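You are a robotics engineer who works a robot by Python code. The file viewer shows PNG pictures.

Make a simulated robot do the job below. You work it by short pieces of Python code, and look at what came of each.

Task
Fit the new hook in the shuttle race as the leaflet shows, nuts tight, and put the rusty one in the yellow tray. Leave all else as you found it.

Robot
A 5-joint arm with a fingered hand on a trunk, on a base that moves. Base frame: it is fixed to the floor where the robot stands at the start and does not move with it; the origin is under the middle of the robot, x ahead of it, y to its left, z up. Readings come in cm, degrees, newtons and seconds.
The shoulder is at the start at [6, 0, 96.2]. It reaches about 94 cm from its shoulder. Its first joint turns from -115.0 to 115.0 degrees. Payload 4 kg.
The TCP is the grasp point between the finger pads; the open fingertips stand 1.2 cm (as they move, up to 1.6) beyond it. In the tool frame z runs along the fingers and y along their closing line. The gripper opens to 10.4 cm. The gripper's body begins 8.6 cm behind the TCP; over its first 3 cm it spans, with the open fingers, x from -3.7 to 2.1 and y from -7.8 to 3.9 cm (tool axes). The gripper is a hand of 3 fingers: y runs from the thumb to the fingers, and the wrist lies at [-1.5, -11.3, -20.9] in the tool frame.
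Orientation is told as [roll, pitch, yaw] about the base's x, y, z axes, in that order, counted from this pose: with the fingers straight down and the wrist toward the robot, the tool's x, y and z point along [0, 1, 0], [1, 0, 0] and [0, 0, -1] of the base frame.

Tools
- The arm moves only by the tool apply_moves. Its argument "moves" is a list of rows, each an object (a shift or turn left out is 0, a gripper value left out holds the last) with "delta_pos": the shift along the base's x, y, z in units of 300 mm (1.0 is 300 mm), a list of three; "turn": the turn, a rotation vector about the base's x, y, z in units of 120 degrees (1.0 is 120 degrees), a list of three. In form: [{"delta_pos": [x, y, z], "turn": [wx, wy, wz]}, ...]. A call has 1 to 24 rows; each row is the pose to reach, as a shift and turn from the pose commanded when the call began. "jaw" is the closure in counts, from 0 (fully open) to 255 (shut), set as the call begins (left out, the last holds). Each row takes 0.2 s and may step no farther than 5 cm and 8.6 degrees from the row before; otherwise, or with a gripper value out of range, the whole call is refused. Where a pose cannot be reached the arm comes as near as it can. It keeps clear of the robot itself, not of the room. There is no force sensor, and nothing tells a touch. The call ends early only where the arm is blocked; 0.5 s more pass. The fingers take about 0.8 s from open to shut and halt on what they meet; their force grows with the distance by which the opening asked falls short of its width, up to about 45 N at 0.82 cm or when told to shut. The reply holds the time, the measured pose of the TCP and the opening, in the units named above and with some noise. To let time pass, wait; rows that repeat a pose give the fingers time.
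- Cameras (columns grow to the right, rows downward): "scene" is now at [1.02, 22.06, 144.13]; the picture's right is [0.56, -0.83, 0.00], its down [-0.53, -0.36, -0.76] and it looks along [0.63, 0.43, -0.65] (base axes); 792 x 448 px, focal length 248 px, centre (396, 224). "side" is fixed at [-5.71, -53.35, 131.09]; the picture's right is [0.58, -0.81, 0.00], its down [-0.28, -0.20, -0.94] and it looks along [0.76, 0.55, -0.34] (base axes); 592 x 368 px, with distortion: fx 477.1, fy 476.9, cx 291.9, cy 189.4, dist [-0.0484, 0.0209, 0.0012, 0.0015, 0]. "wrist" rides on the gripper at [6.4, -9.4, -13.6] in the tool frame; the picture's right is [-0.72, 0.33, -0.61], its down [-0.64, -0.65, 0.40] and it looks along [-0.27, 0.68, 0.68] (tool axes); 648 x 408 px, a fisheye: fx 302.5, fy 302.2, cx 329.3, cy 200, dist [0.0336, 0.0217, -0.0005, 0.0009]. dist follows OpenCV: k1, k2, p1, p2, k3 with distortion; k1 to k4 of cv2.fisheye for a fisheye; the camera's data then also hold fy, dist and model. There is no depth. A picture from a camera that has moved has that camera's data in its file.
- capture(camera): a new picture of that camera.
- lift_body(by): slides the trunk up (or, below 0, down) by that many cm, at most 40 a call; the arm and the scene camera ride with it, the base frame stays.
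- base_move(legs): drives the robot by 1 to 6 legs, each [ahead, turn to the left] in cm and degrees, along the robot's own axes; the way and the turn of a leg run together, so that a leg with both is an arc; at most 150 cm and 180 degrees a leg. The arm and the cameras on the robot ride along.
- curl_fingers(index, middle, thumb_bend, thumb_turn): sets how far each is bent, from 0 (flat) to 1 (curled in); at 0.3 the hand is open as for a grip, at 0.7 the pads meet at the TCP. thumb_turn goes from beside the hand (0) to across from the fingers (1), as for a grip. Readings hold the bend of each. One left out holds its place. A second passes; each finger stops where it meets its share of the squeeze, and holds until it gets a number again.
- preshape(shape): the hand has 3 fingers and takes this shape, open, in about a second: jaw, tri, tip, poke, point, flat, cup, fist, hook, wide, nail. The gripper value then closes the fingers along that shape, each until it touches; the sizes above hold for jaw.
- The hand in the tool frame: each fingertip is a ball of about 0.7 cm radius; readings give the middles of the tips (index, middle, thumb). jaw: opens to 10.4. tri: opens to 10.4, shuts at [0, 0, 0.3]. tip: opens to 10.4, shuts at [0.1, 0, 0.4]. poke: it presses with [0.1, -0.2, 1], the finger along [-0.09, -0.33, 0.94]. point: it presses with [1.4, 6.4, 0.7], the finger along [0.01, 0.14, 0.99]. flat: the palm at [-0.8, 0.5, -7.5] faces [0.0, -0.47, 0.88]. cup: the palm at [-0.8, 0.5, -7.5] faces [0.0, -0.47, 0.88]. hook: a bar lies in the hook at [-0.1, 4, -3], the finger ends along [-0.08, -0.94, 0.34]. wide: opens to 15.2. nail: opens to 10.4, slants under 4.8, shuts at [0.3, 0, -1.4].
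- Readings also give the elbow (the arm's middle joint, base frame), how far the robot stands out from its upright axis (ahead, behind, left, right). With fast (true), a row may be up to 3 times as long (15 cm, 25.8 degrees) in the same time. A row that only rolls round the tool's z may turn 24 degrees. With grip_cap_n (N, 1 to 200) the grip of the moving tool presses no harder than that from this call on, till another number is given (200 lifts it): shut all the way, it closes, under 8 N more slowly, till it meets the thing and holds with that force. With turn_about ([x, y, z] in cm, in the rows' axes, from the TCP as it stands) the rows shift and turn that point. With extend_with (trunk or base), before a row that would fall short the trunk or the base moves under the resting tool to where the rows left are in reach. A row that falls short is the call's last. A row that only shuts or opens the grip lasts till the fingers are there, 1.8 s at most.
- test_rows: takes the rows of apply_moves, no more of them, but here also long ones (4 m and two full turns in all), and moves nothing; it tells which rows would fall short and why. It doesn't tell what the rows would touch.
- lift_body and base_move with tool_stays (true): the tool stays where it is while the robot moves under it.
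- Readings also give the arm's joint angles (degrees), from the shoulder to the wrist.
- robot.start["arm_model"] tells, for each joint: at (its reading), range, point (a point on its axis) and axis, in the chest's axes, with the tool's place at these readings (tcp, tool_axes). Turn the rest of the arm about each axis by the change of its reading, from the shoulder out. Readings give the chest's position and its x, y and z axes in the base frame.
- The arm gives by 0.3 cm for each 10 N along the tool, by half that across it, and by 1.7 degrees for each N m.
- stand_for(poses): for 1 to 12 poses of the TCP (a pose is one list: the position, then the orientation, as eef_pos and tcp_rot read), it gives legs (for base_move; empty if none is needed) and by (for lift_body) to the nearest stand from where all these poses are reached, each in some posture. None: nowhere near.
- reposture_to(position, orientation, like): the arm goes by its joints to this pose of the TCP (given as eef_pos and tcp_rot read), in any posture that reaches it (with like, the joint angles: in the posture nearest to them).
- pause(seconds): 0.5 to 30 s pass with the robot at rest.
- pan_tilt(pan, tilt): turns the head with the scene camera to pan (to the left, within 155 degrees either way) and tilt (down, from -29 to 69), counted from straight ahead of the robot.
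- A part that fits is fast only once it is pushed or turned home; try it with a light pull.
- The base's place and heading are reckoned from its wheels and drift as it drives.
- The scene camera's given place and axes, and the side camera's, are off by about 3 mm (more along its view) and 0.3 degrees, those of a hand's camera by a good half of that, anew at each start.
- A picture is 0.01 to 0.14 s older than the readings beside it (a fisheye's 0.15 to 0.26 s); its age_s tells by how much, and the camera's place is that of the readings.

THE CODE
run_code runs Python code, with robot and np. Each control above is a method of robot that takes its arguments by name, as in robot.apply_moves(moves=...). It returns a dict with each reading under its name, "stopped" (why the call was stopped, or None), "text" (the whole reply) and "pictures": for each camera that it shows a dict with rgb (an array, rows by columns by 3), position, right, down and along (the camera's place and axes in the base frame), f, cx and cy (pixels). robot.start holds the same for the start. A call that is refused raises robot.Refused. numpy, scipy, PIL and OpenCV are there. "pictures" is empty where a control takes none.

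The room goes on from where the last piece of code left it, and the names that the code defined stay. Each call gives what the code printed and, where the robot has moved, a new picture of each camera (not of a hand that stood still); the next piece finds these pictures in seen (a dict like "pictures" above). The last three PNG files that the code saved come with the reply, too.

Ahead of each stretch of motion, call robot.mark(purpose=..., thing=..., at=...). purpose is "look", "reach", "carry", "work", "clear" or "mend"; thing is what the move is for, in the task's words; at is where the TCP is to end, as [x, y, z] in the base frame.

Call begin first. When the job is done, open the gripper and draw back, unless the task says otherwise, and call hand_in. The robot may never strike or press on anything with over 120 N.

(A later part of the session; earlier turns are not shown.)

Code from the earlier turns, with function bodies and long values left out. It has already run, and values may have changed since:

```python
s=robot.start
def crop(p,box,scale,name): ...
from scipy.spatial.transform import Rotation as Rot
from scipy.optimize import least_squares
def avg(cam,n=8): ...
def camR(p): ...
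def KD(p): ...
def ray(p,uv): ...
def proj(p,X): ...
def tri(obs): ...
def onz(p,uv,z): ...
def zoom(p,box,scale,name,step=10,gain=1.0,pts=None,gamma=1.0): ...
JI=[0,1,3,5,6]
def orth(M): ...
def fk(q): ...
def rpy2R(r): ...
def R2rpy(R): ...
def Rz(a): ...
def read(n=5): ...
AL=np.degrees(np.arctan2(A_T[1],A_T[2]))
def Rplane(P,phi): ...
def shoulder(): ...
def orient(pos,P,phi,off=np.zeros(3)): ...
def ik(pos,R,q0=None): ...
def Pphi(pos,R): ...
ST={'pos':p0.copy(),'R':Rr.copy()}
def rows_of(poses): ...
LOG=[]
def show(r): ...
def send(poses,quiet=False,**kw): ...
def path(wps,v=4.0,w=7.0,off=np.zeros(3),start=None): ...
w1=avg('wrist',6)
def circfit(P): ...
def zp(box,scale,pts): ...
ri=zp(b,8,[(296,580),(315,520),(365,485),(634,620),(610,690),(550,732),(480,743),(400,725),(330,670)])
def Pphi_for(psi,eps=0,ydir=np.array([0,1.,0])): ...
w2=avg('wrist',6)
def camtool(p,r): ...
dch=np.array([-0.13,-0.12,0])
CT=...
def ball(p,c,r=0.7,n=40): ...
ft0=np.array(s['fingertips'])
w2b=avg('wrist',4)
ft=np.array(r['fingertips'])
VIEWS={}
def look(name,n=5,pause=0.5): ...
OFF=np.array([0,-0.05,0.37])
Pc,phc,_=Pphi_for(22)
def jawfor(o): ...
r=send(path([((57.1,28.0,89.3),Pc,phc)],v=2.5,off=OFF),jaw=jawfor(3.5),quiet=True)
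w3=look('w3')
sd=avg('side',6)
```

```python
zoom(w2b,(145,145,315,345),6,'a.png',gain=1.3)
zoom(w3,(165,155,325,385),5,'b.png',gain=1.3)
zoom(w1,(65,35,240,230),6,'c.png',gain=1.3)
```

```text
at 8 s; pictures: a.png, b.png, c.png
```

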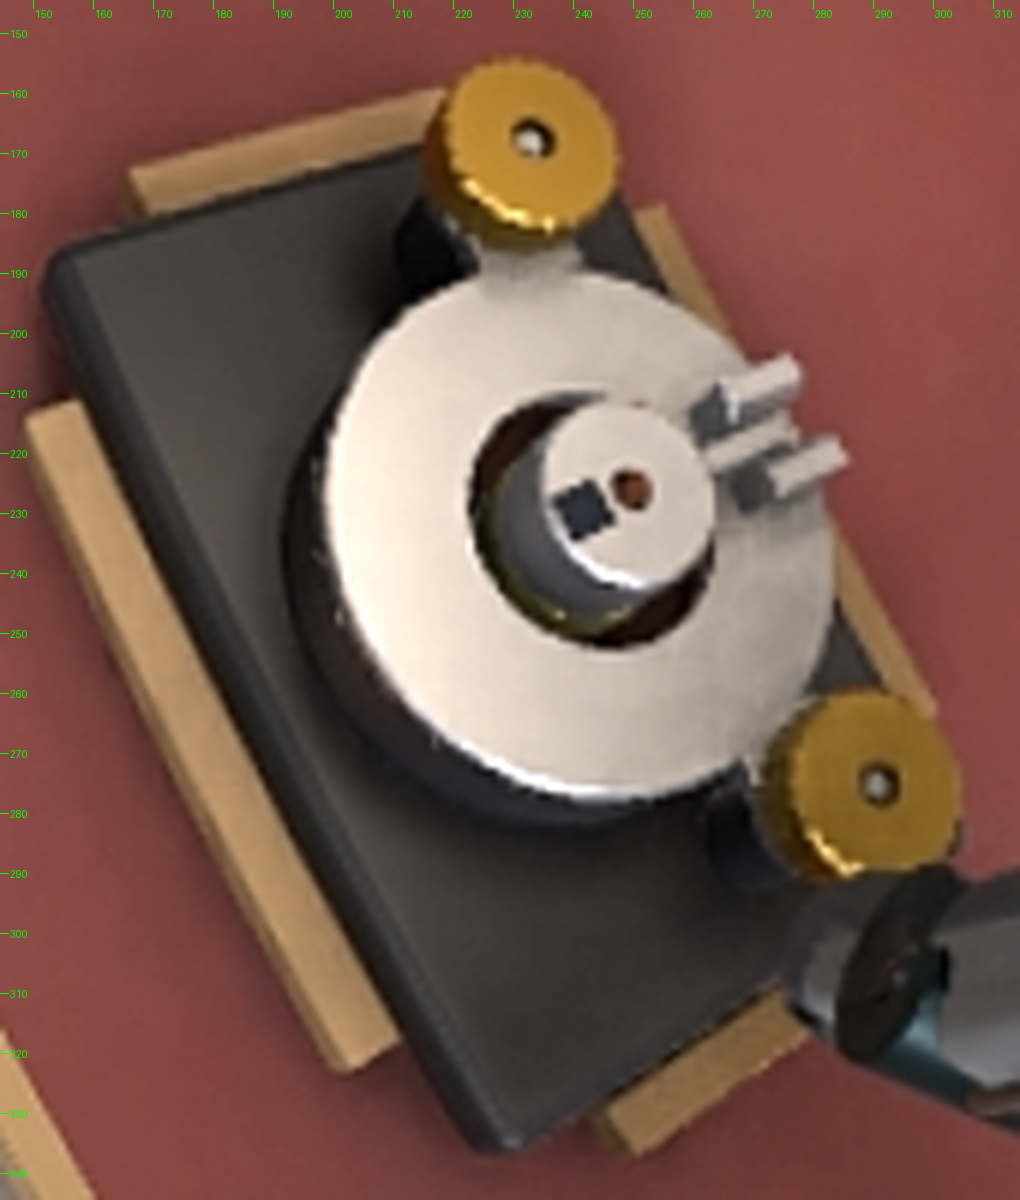

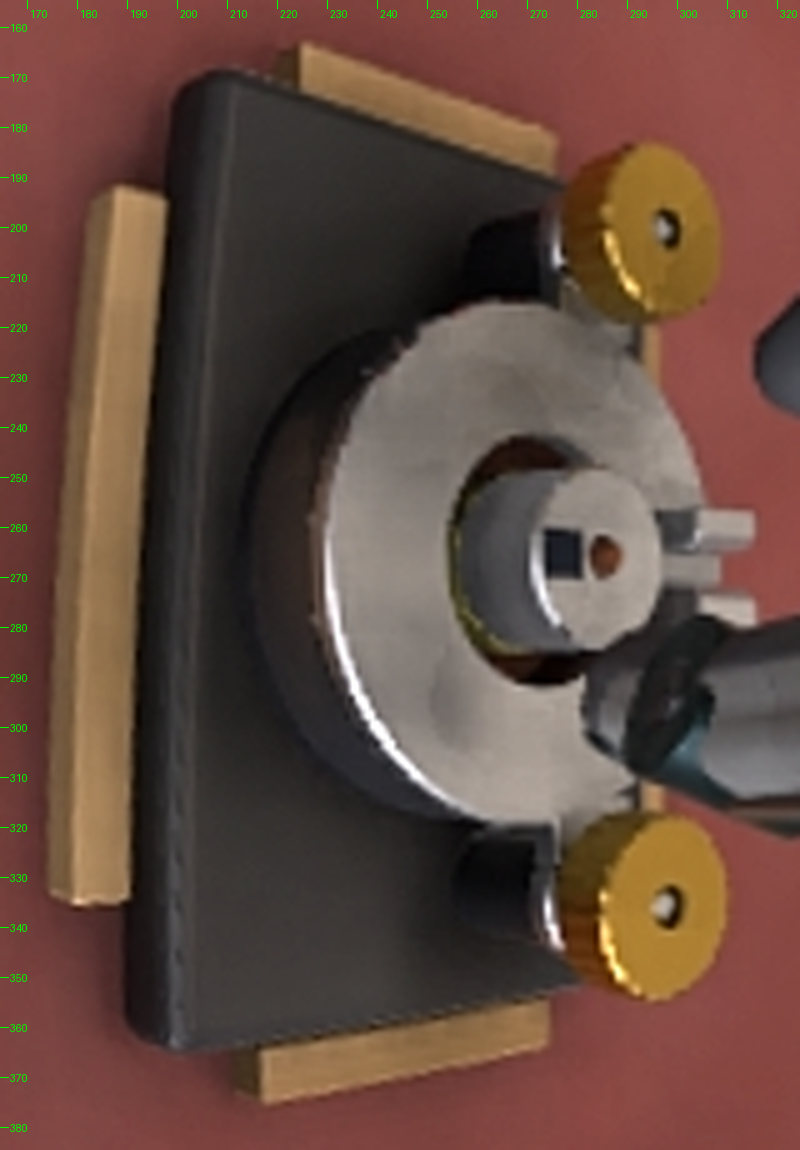

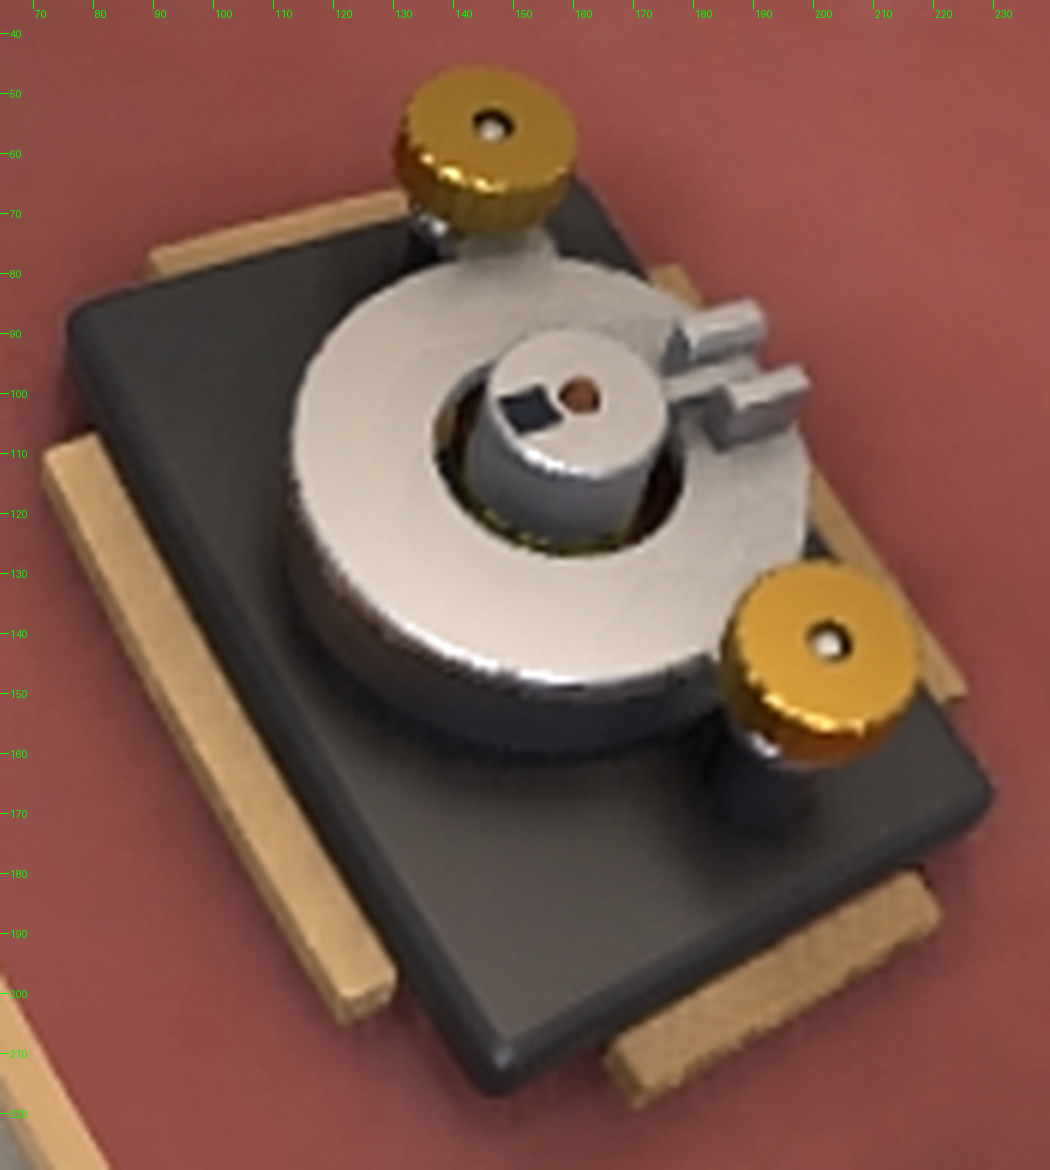

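```python
w1['cmd']=(np.array([56,13,91.5])+dch,orient(np.array([56,13,91.5])+dch,AL,0)[0]); w1['r']=LOG[0]; VIEWS['w1']=w1
OBS={}
def addobs(v,box,sc,d):
    for k,uv in d.items(): OBS[(v,k)]=zp(box,sc,uv)
addobs('w2b',(145,145),6,{'nutL':(533,138),'nutR':(881,784),'case':(633,489),'latch':(584,511),'cL':(128,171),'cF1':(24,421),'cF2':(343,1073),'cR1':(636,1157),'fk1':(791,352),'fk2':(802,378),'fk3':(837,435),'cB1':(662,203),'cB2':(938,712)})
addobs('w3',(165,155),5,{'nutL':(668,229),'nutR':(669,906),'case':(606,556),'latch':(564,554),'cL':(301,42),'cF1':(110,185),'cF2':(71,905),'cR1':(262,1104),'cR2':(550,1046),'fk1':(754,511),'fk2':(755,545),'fk3':(754,596)})
addobs('w1',(65,35),6,{'nutL':(493,124),'nutR':(830,640),'case':(579,395),'latch':(529,410),'cL':(148,254),'cF1':(42,455),'cF2':(340,1005),'cR1':(640,1087),'fk1':(753,298),'fk2':(765,318),'fk3':(802,365),'cB1':(680,263),'cB2':(969,692)})
FT=[(np.array([0.55,5.83,0.36]),zp((315,160),12,(270,322))),(np.array([-1.12,5.88,0.34]),zp((315,160),12,(467,514))),(np.array([-0.1,3.25,0.36]),zp((260,180),7,(494,276))),(np.array([-0.04,2.38,0.45]),zp((210,150),6,(697,466)))]
CT0=dict(CT); CT0['position']=np.array([6.36,-9.32,-13.52]); RC0=camR(CT0)
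def mkcam(pos,R,m):
    c=dict(CT0); Rc=RC0@Rot.from_rotvec(np.radians(m[3:6])).as_matrix(); c['position']=pos+R@(CT0['position']+m[:3]); M=R@Rc
    c['right'],c['down'],c['along']=M.T; return c
SIGV={'w1':(0.15,0.2)}
PTS={}
def BA(verbose=True):
    global MNT
    vs=sorted({v for v,k in OBS}); cnt={}
    for v,k in OBS: cnt[k]=cnt.get(k,0)+1
    ks=sorted(k for k in cnt if cnt[k]>1)
    X0=[tri([(VIEWS[v],OBS[(v,k)]) for v in vs if (v,k) in OBS])[0] for k in ks]
    def cams(x):
        return {v:mkcam(VIEWS[v]['cmd'][0]+x[6+6*i:9+6*i],Rot.from_rotvec(np.radians(x[9+6*i:12+6*i])).as_matrix()@VIEWS[v]['cmd'][1],x[:6]) for i,v in enumerate(vs)}
    def f(x):
        X=x[6+6*len(vs):].reshape(-1,3); res=[x[:3]/0.2,x[3:6]/0.2]; C=cams(x)
        for i,v in enumerate(vs):
            sg=SIGV.get(v,(0.05,0.12)); res+=[x[6+6*i:9+6*i]/sg[0],x[9+6*i:12+6*i]/sg[1]]
            idx=[j for j,k in enumerate(ks) if (v,k) in OBS]
            if idx: res.append((proj(C[v],X[idx])-np.array([OBS[(v,ks[j])] for j in idx])).ravel()/0.4)
        c=mkcam(np.zeros(3),np.eye(3),x[:6])
        for Xf,uv in FT: res.append((proj(c,Xf)-uv)/1.5)
        return np.concatenate(res)
    r=least_squares(f,np.r_[np.zeros(6+6*len(vs)),np.ravel(X0)],loss='soft_l1'); x=r.x; MNT=x[:6]
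    cov=np.linalg.inv(r.jac.T@r.jac); sd_=np.sqrt(np.diag(cov))
    for v,c in cams(x).items(): VIEWS[v]['cam']=c
    for j,k in enumerate(ks): PTS[k]=x[6+6*len(vs):].reshape(-1,3)[j]
    if verbose:
        print('mount',x[:6],'sd',sd_[:6],'rms',np.sqrt(np.mean(r.fun**2)))
        for i,v in enumerate(vs): print(v,x[6+6*i:12+6*i])
        for j,k in enumerate(ks): print(k,PTS[k],sd_[6+6*len(vs):].reshape(-1,3)[j])
        print('ft res',r.fun[-2*len(FT):]*1.5)
BA()
```

```text
mount [-0.295 -0.052  0.138 -0.143  0.021 -0.071] sd [0.104 0.133 0.151 0.244 0.187 0.207] rms 0.46538260446979174
w1 [ 0.085 -0.114 -0.078 -0.135  0.09   0.082]
w2b [-0.029  0.003 -0.005  0.05   0.005 -0.047]
w3 [ 0.018  0.008  0.014 -0.022 -0.03   0.013]
cB1 [62.512 31.682 83.429] [0.312 0.141 0.329]
cB2 [61.898 22.897 83.441] [0.29  0.082 0.315]
cF1 [52.175 32.288 83.358] [0.192 0.137 0.314]
cF2 [51.555 23.529 83.547] [0.179 0.078 0.292]
cL [54.969 34.909 83.422] [0.222 0.169 0.312]
cR1 [53.989 20.629 83.613] [0.198 0.091 0.292]
case [57.041 27.584 87.26 ] [0.223 0.077 0.244]
fk1 [60.269 28.219 87.067] [0.258 0.083 0.246]
fk2 [60.118 27.786 87.179] [0.262 0.091 0.25 ]
fk3 [60.288 27.011 86.977] [0.258 0.076 0.248]
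latch [56.317 27.616 87.272] [0.215 0.078 0.243]
nutL [58.226 31.941 87.456] [0.241 0.119 0.244]
nutR [57.686 23.12  87.434] [0.226 0.072 0.242]
ft res [-0.637  0.698 -0.089 -0.692  1.083 -0.525 -0.513  0.71 ]
at 8 s; pictures: none, as the robot has not moved
```

```python
r=send(path([((57.08,27.62,88.3),Pc,phc),((57.08,27.62,86.9),Pc,phc)],v=1.0,off=OFF),quiet=True)
w4=look('w4')
zoom(w4,(240,170,390,350),6,'a.png',gain=1.4)
sd=avg('side',6); zoom(sd,(135,195,195,255),14,'b.png',gain=1.6)
sc=avg('scene',6); zoom(sc,(455,230,515,290),14,'c.png',gain=1.3)
```

```text
{'stopped': None, 'time': 9.1, 'eef_pos': [57.09, 27.85, 87.47], 'tcp_rot': [-17.7, -0.3, 50.9], 'opening': 3.31, 'bend': [0.56, 0.93, 0.57, 1.0], 'fingertips': [[-0.04, 2.38, 0.45], [-0.89, -0.42, -4.63], [-0.05, -2.55, 0.27]], 'joint angles': [-28.9, 20.8, 0.0, 107.0, 0.0, 11.6, -27.9], 'chest position': [-0.16, -0.12, 96.21]}
 err pos [0.066 0.12  0.218] rot [ 0.248 -0.17   0.021]
 cam in cmd tool [  6.345  -9.168 -13.846]
at 9 s; pictures: scene, wrist, side, a.png, b.png, c.png
```

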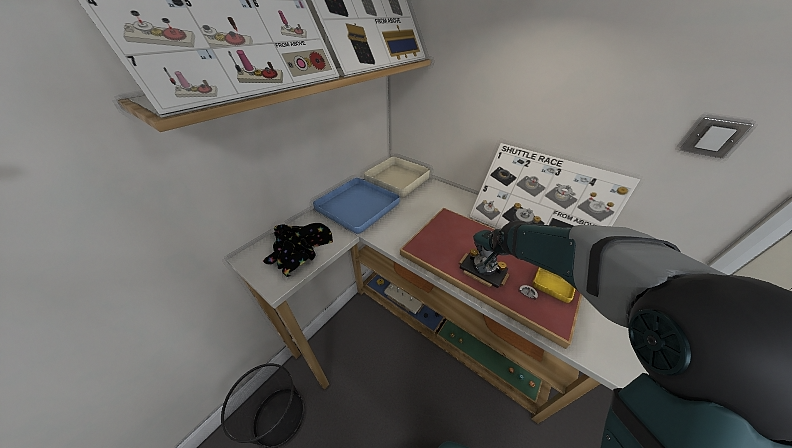

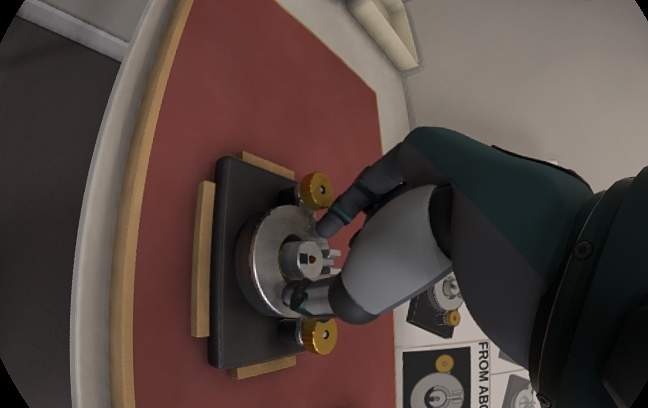

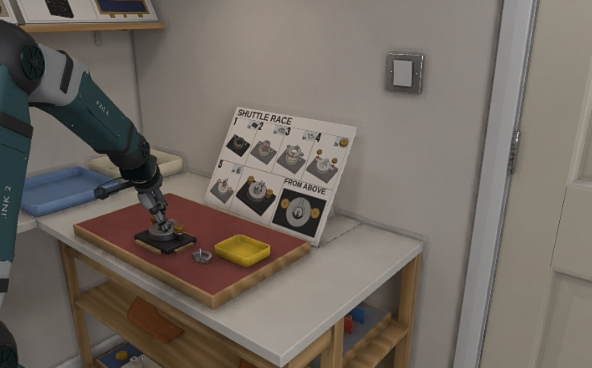

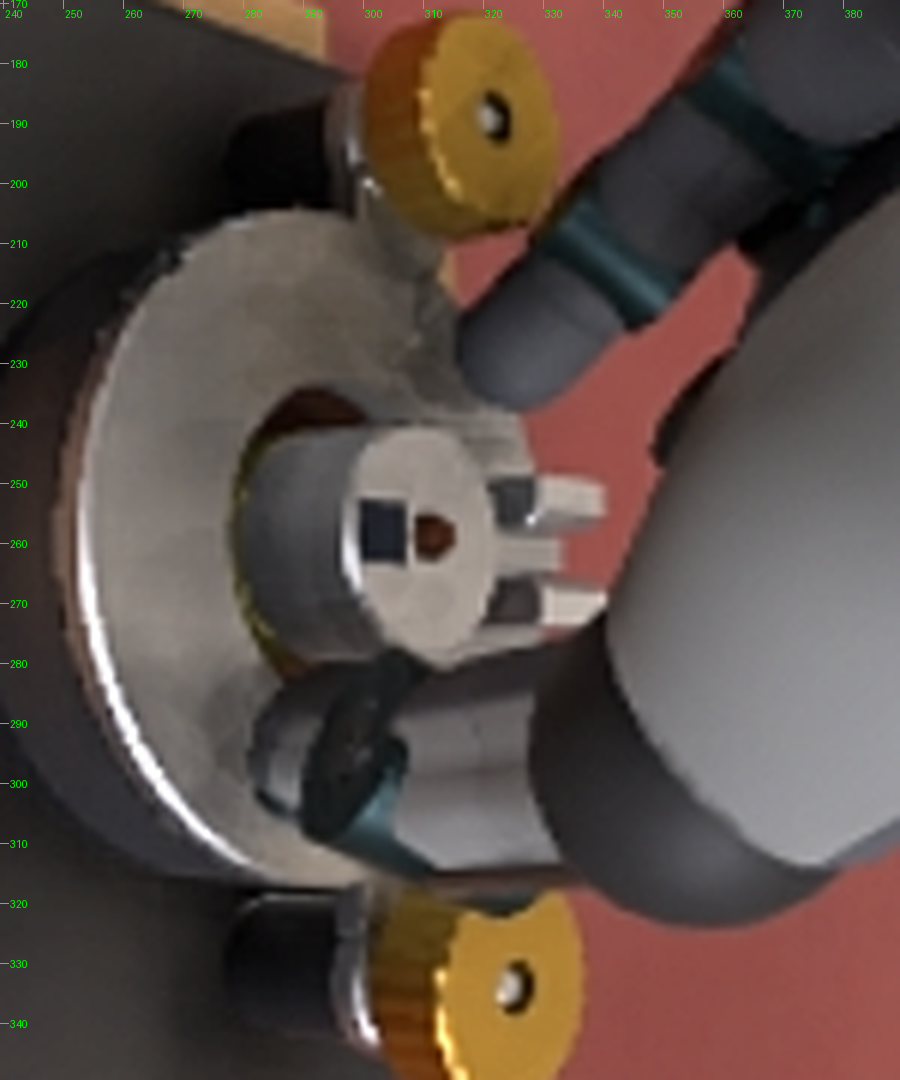

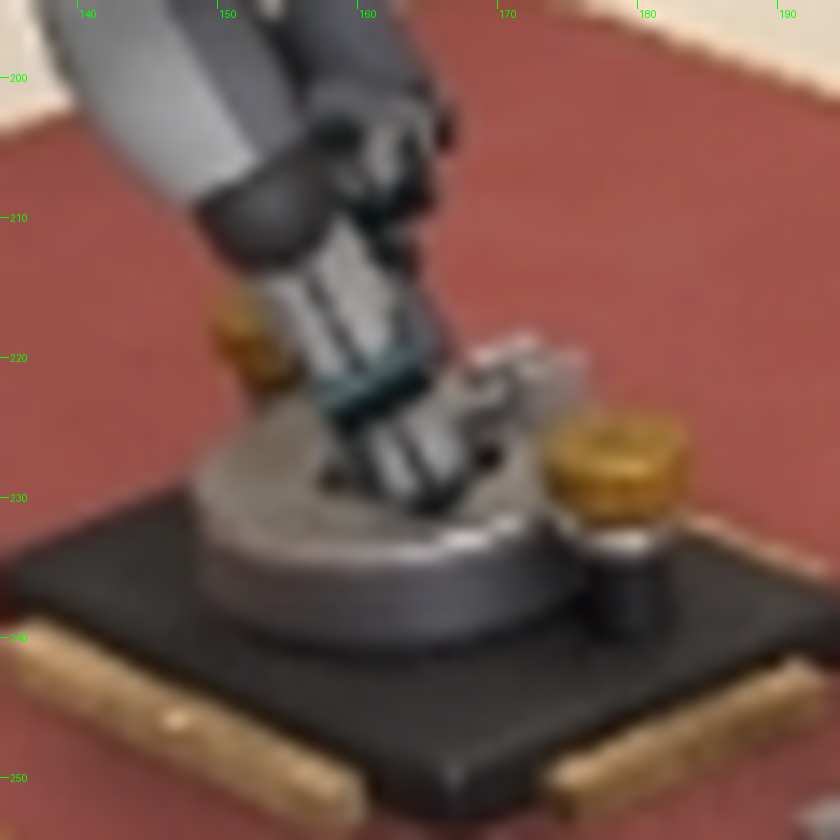

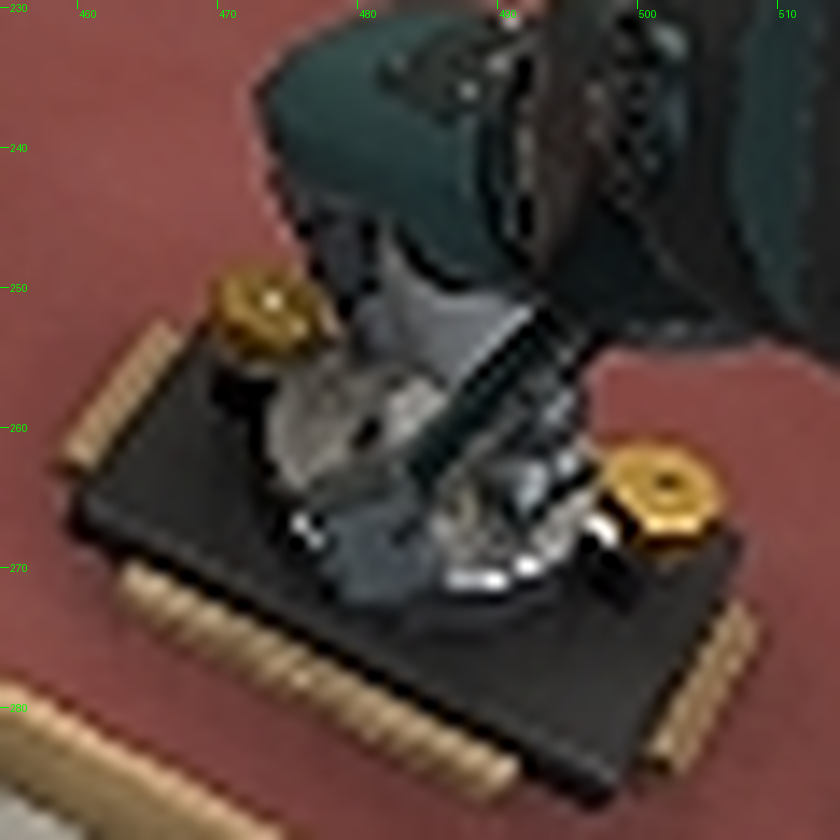

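```python
addobs('w4',(240,170),6,{'nutL':(495,117),'nutR':(515,986),'case':(434,537),'latch':(383,531),'fk1':(604,479),'fk2':(605,517),'fk3':(606,594)})
SIGV['w4']=(0.3,0.3)
BA()
zoom(w4,(180,140,340,390),4.5,'a.png',gain=1.4)
c=VIEWS['w4']['cam']
def toolpose(c):
    Rc=RC0@Rot.from_rotvec(np.radians(MNT[3:6])).as_matrix(); R=camR(c)@Rc.T; return c['position']-R@(CT0['position']+MNT[:3]),R
pp,R=toolpose(c); print(pp+np.array(w4['r']['fingertips'])@R.T)
ri4=zp((240,170),6,[(232,520),(245,450),(275,400),(320,386),(365,420),(250,610),(275,660)])
ro4=zp((240,170),6,[(80,540),(95,400),(140,300),(200,232),(290,209),(530,450),(100,660),(160,785),(250,868),(330,886)])
for z in (85.8,86,86.2): print(z,circfit(onz(c,ri4,z)),circfit(onz(c,ro4,z)),circfit(onz(VIEWS['w1']['cam'],ri,z)))
```

```text
mount [-0.298 -0.049  0.145 -0.132  0.027 -0.065] sd [0.103 0.133 0.151 0.237 0.187 0.204] rms 0.48284021442108277
w1 [ 0.087 -0.124 -0.08  -0.15   0.08   0.081]
w2b [-0.028  0.001 -0.005  0.048  0.004 -0.05 ]
w3 [ 0.015  0.007  0.007 -0.028 -0.037  0.013]
w4 [0.08  0.091 0.247 0.067 0.066 0.017]
cB1 [62.55  31.691 83.389] [0.309 0.14  0.326]
cB2 [61.932 22.892 83.405] [0.288 0.082 0.312]
cF1 [52.198 32.301 83.31 ] [0.19  0.136 0.312]
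cF2 [51.575 23.525 83.507] [0.177 0.077 0.289]
cL [54.998 34.928 83.375] [0.22  0.169 0.309]
cR1 [54.012 20.621 83.575] [0.196 0.091 0.289]
case [57.057 27.581 87.245] [0.22  0.076 0.238]
fk1 [60.296 28.225 87.047] [0.255 0.081 0.241]
fk2 [60.166 27.801 87.131] [0.254 0.08  0.24 ]
fk3 [60.285 26.992 86.987] [0.254 0.075 0.242]
latch [56.349 27.624 87.23 ] [0.213 0.077 0.238]
nutL [58.274 31.964 87.389] [0.238 0.117 0.24 ]
nutR [57.721 23.118 87.389] [0.223 0.072 0.238]
ft res [-0.656  0.708 -0.1   -0.678  1.067 -0.506 -0.53   0.733]
[[58.741 29.558 87.083]
 [56.409 27.844 92.182]
 [55.596 25.76  87.257]]
85.8 (array([57.16 , 27.709]), np.float64(1.4411326729536862), np.float64(0.06637926848241546)) (array([57.365, 27.628]), np.float64(3.4811365973684416), np.float64(0.0233128673492849)) (array([57.263, 27.782]), np.float64(1.6794840498118178), np.float64(0.013629036476790963))
86 (array([56.944, 27.693]), np.float64(1.4182728693420257), np.float64(0.06532633486299806)) (array([57.146, 27.614]), np.float64(3.4259174628255202), np.float64(0.022943069634445704)) (array([57.139, 27.665]), np.float64(1.6618047173849042), np.float64(0.013485568447686381))
86.2 (array([56.729, 27.678]), np.float64(1.395413065728823), np.float64(0.06427340124356379)) (array([56.927, 27.6  ]), np.float64(3.3706983282814615), np.float64(0.02257327191960738)) (array([57.015, 27.547]), np.float64(1.6441253849545148), np.float64(0.013342100418569383))
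at 9 s; pictures: a.png
```

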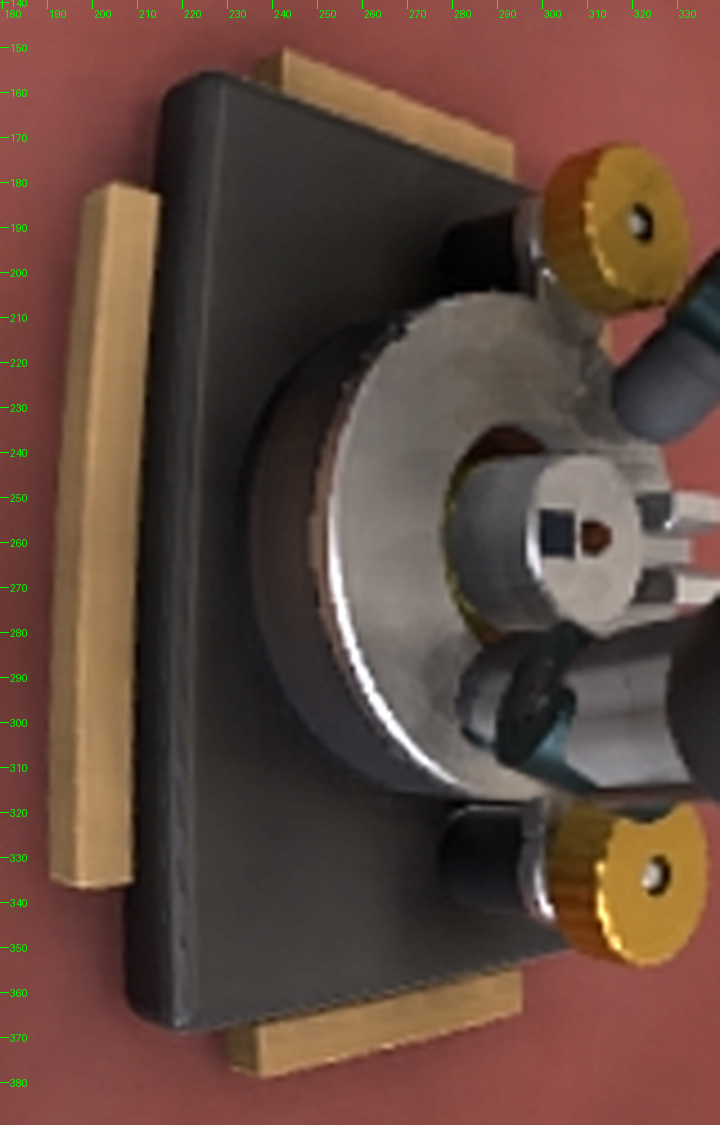

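```python
GC=np.array([56.98,27.64,87.1])
r=send(path([(GC,Pc,phc)],off=OFF),quiet=True)
def grip(jaw,cap=None,n=1,quiet=False):
    kw={'jaw':jaw}
    if cap: kw['grip_cap_n']=cap
    return send([(ST['pos'].copy(),ST['R'].copy())]*n,quiet=quiet,**kw)
r=grip(255,12)
w5=look('w5')
zoom(w5,(240,170,390,350),6,'a.png',gain=1.4)
```

```text
{'stopped': None, 'time': 10.5, 'eef_pos': [57.14, 28.01, 87.55], 'tcp_rot': [-17.7, -0.1, 50.9], 'opening': 2.05, 'bend': [0.61, 0.93, 0.61, 1.0], 'fingertips': [[0.08, 1.79, 0.35], [-0.89, -0.42, -4.63], [0.09, -1.98, 0.28]], 'joint angles': [-29.0, 20.8, 0.0, 107.0, 0.0, 11.8, -27.9], 'chest position': [-0.15, -0.12, 96.21]}
 err pos [0.216 0.26  0.098] rot [ 0.093 -0.044 -0.044]
{'stopped': None, 'time': 11.0, 'eef_pos': [57.16, 28.05, 87.52], 'tcp_rot': [-17.7, -0.1, 50.9], 'opening': 1.92, 'bend': [0.65, 0.93, 0.61, 1.0], 'fingertips': [[0.06, 1.39, 0.37], [-0.92, -0.44, -4.85], [0.09, -1.98, 0.28]], 'joint angles': [-29.0, 20.8, 0.0, 107.0, 0.0, 11.7, -27.8], 'chest position': [-0.13, -0.11, 96.2]}
 err pos [0.236 0.3   0.068] rot [ 0.093 -0.044 -0.044]
 cam in cmd tool [  6.311  -9.078 -13.563]
at 11 s; pictures: scene, wrist, side, a.png
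```

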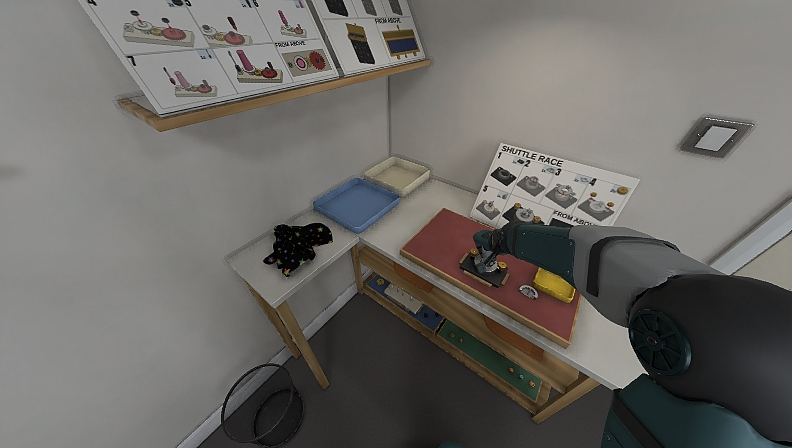

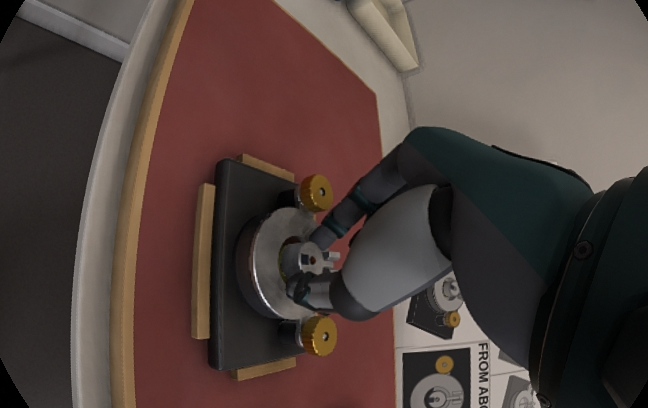

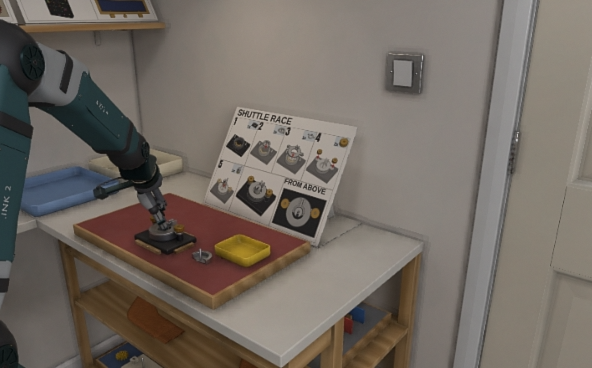

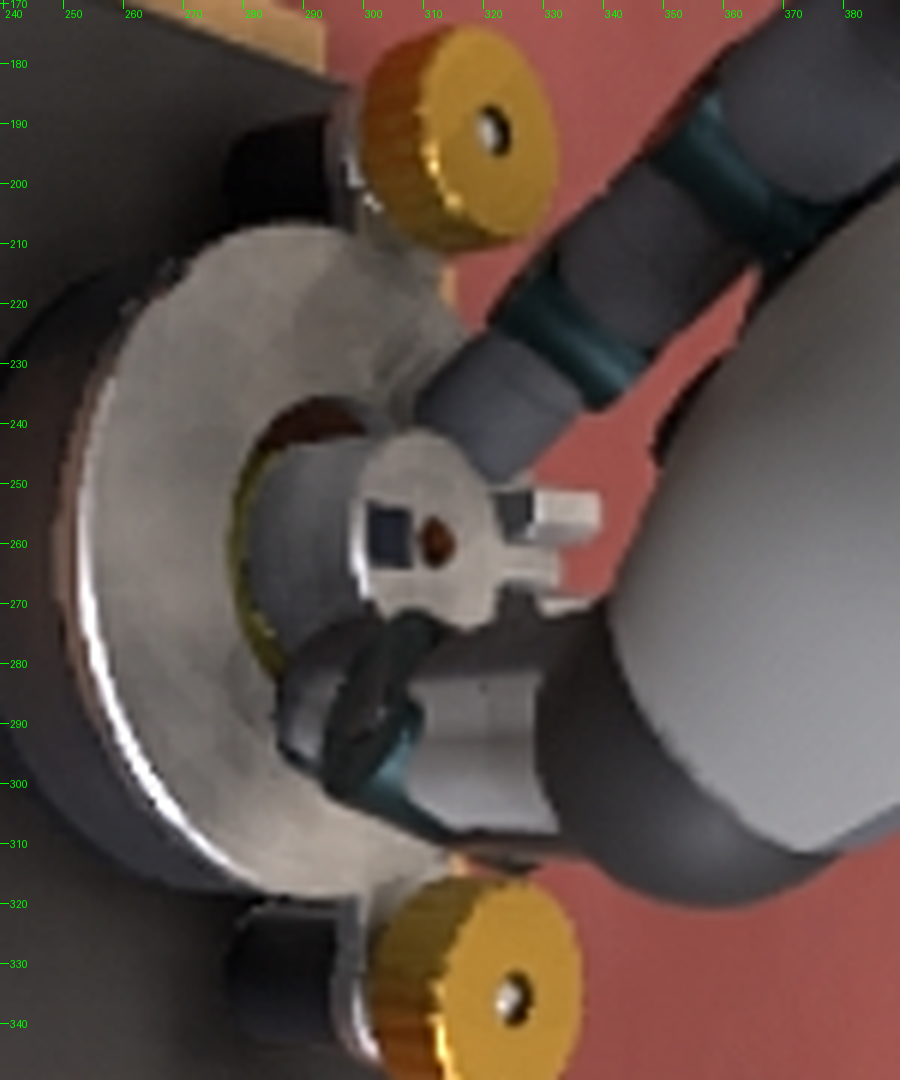

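```python
import re,ast
def cmdcheck(r=None):
    r=r or ST['last']
    acc=[]
    for i in range(5):
        d=(i-2)*0.02
        t=robot.test_rows(moves=[{'delta_pos':[d/30]*3}])['text']
        acc.append(np.array(ast.literal_eval(t.split('(base frame): ')[1].split('\n')[0]))-d)
    F=np.mean(acc,0); return F-(ST['pos']+np.array(r['fingertips'])@ST['R'].T)
print(cmdcheck(w5['r']))
```

```text
[[ 0.057  0.066 -0.042]
 [ 0.159  0.154 -0.052]
 [ 0.184  0.047  0.002]]
at 11 s; pictures: scene, wrist, side
```

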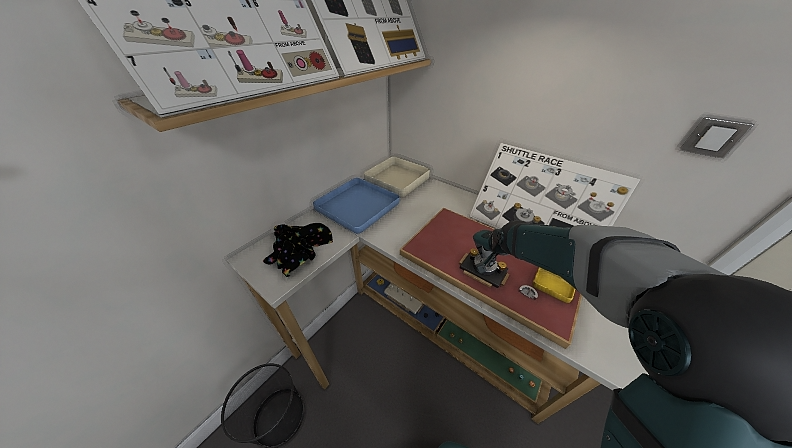

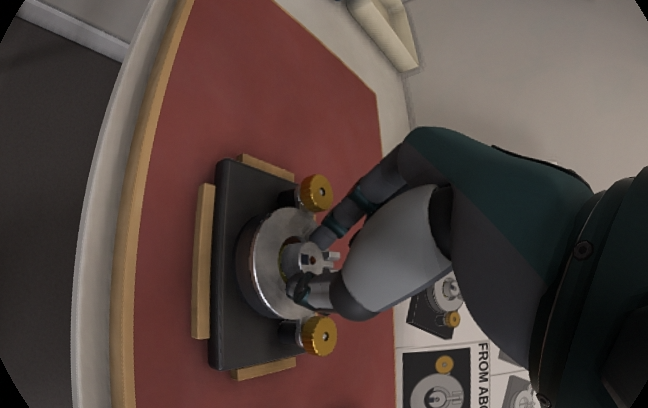

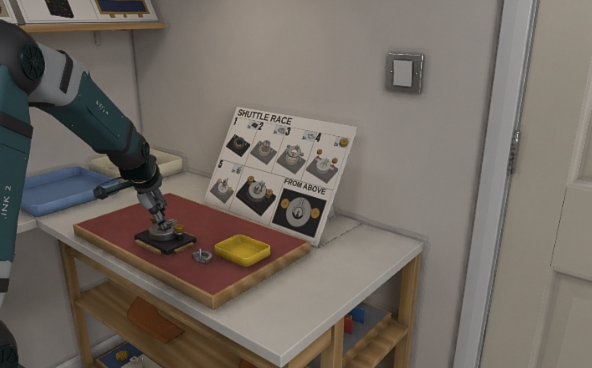

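```python
robot.mark(purpose='carry',thing='bobbin case',at=[66,39,85.5])
r=send(path([(GC+[0.05,0.05,1.2],Pc,phc,0.4),(GC+[0.05,0.05,3.8],Pc,phc,0.9)],off=OFF),quiet=True)
w6=look('w6')
zoom(w6,(200,170,380,350),6,'a.png',gain=1.4)
sd=avg('side',6); zoom(sd,(135,185,195,245),14,'b.png',gain=1.6)
```

```text
{'stopped': None, 'time': 13.4, 'eef_pos': [57.02, 28.02, 91.11], 'tcp_rot': [-17.7, -0.1, 50.9], 'opening': 0.0, 'bend': [0.7, 0.95, 0.7, 1.0], 'fingertips': [[0.31, 0.22, 0.41], [-0.74, -0.42, -5.14], [-0.04, -0.74, 0.32]], 'joint angles': [-29.0, 17.7, 0.0, 104.7, 0.0, 17.1, -27.8], 'chest position': [-0.13, -0.11, 96.2]}
 err pos [ 0.046  0.22  -0.142] rot [ 0.093 -0.044 -0.063]
 cam in cmd tool [  6.313  -9.246 -13.532]
at 13 s; pictures: scene, wrist, side, a.png, b.png
```

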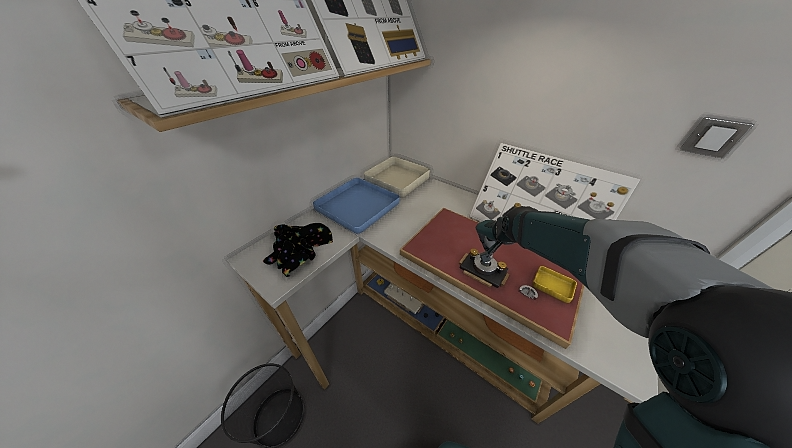

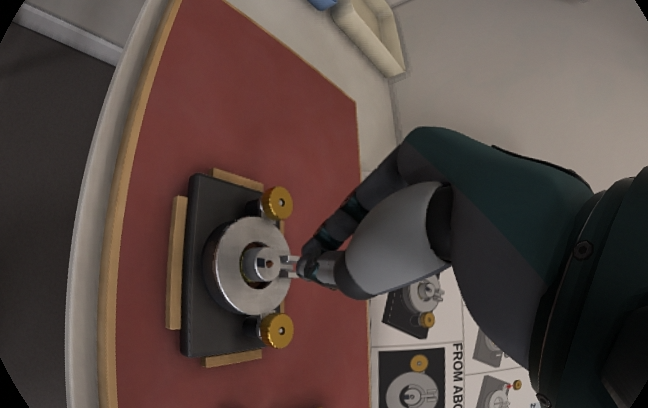

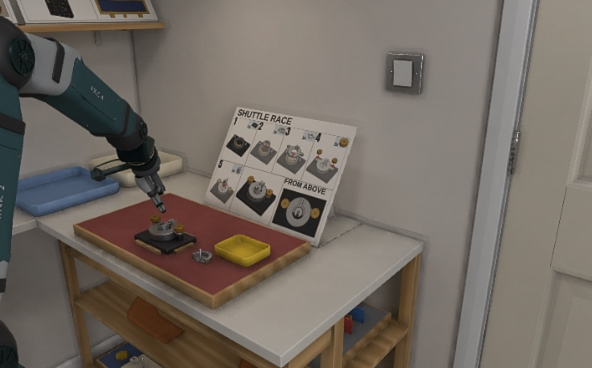

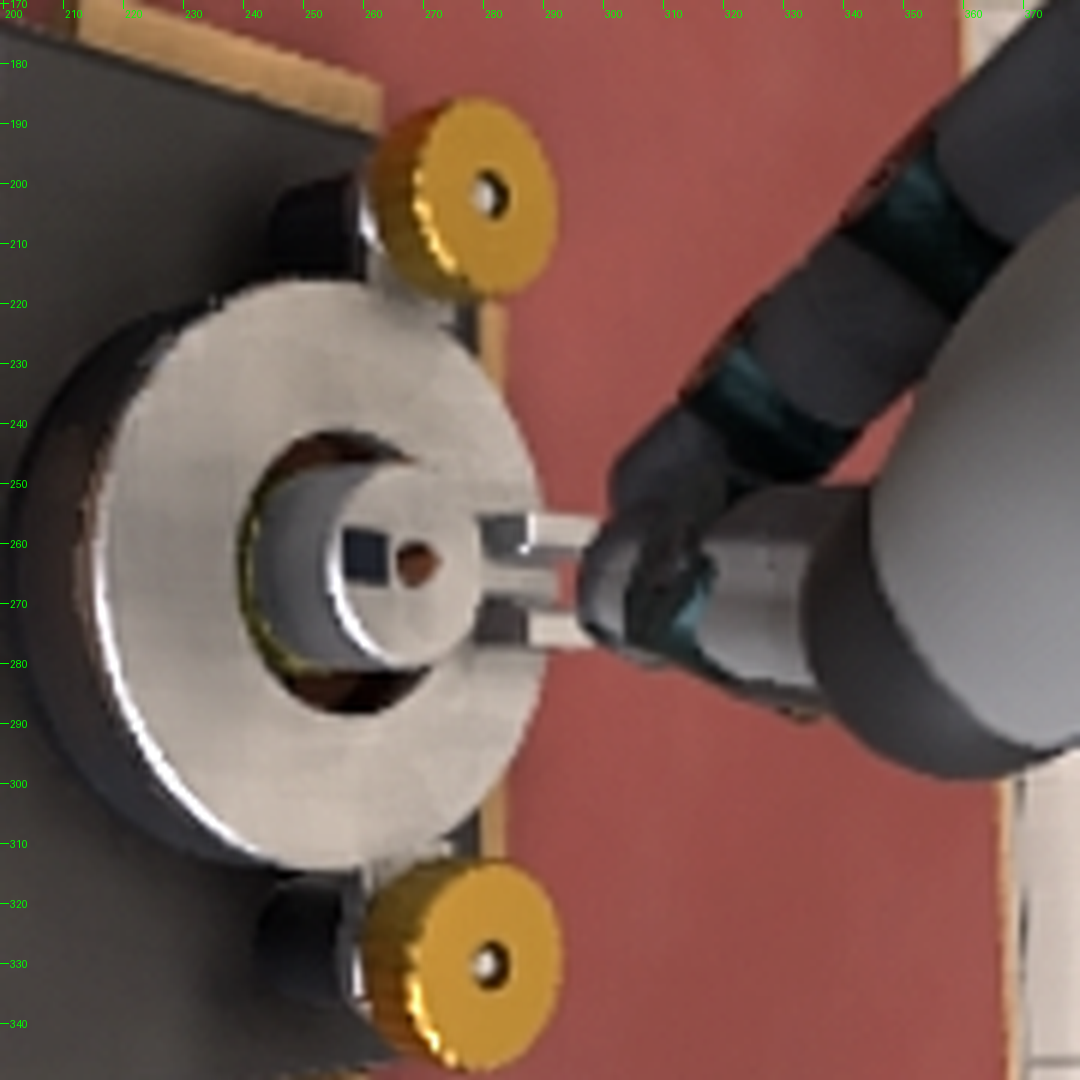

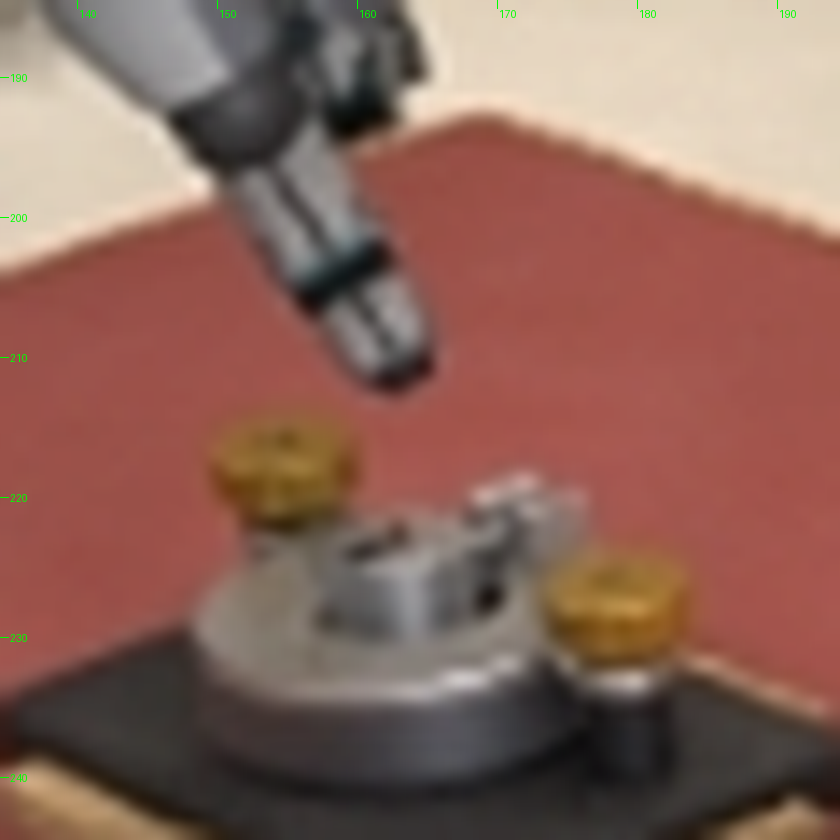

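```python
robot.mark(purpose='mend',thing='bobbin case',at=[57,27.7,88])
r=robot.preshape(shape='nail'); show(r)
r=send(path([((57.0,27.65,90.2),Pc,phc,0.3)],off=OFF),jaw=jawfor(3.3),quiet=True)
w7=look('w7')
ft=np.array(w7['r']['fingertips']); cT=mkcam(np.zeros(3),np.eye(3),MNT)
zoom(w7,(220,170,400,350),6,'a.png',gain=1.8,pts=np.vstack([ball(cT,c) for c in ft[[0,2]]]))
sd=avg('side',6); zoom(sd,(135,185,195,245),14,'b.png',gain=1.6)
```

```text
{'stopped': None, 'time': 14.3, 'eef_pos': [57.02, 28.02, 91.11], 'tcp_rot': [-17.7, -0.1, 50.9], 'opening': 9.26, 'bend': [0.33, 0.93, 0.34, 0.98], 'fingertips': [[0.1, 5.55, 0.27], [-0.8, -0.47, -4.73], [0.05, -5.36, 0.26]], 'joint angles': [-29.0, 17.7, 0.0, 104.7, 0.0, 17.1, -27.8], 'chest position': [-0.13, -0.11, 96.2]}
 err pos [ 0.046  0.22  -0.142] rot [ 0.093 -0.044 -0.063]
{'stopped': None, 'time': 16.1, 'eef_pos': [57.09, 27.8, 90.53], 'tcp_rot': [-17.7, -0.1, 50.9], 'opening': 3.51, 'bend': [0.69, 0.93, 0.45, 1.0], 'fingertips': [[0.17, 2.36, -1.38], [-0.97, -0.33, -4.78], [0.11, -2.67, -1.53]], 'joint angles': [-28.9, 18.1, 0.0, 105.3, 0.0, 16.1, -27.9], 'chest position': [-0.13, -0.11, 96.2]}
 err pos [ 0.146  0.04  -0.022] rot [ 0.093 -0.044 -0.043]
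 cam in cmd tool [  6.398  -9.255 -13.538]
at 16 s; pictures: scene, wrist, side, a.png, b.png
```

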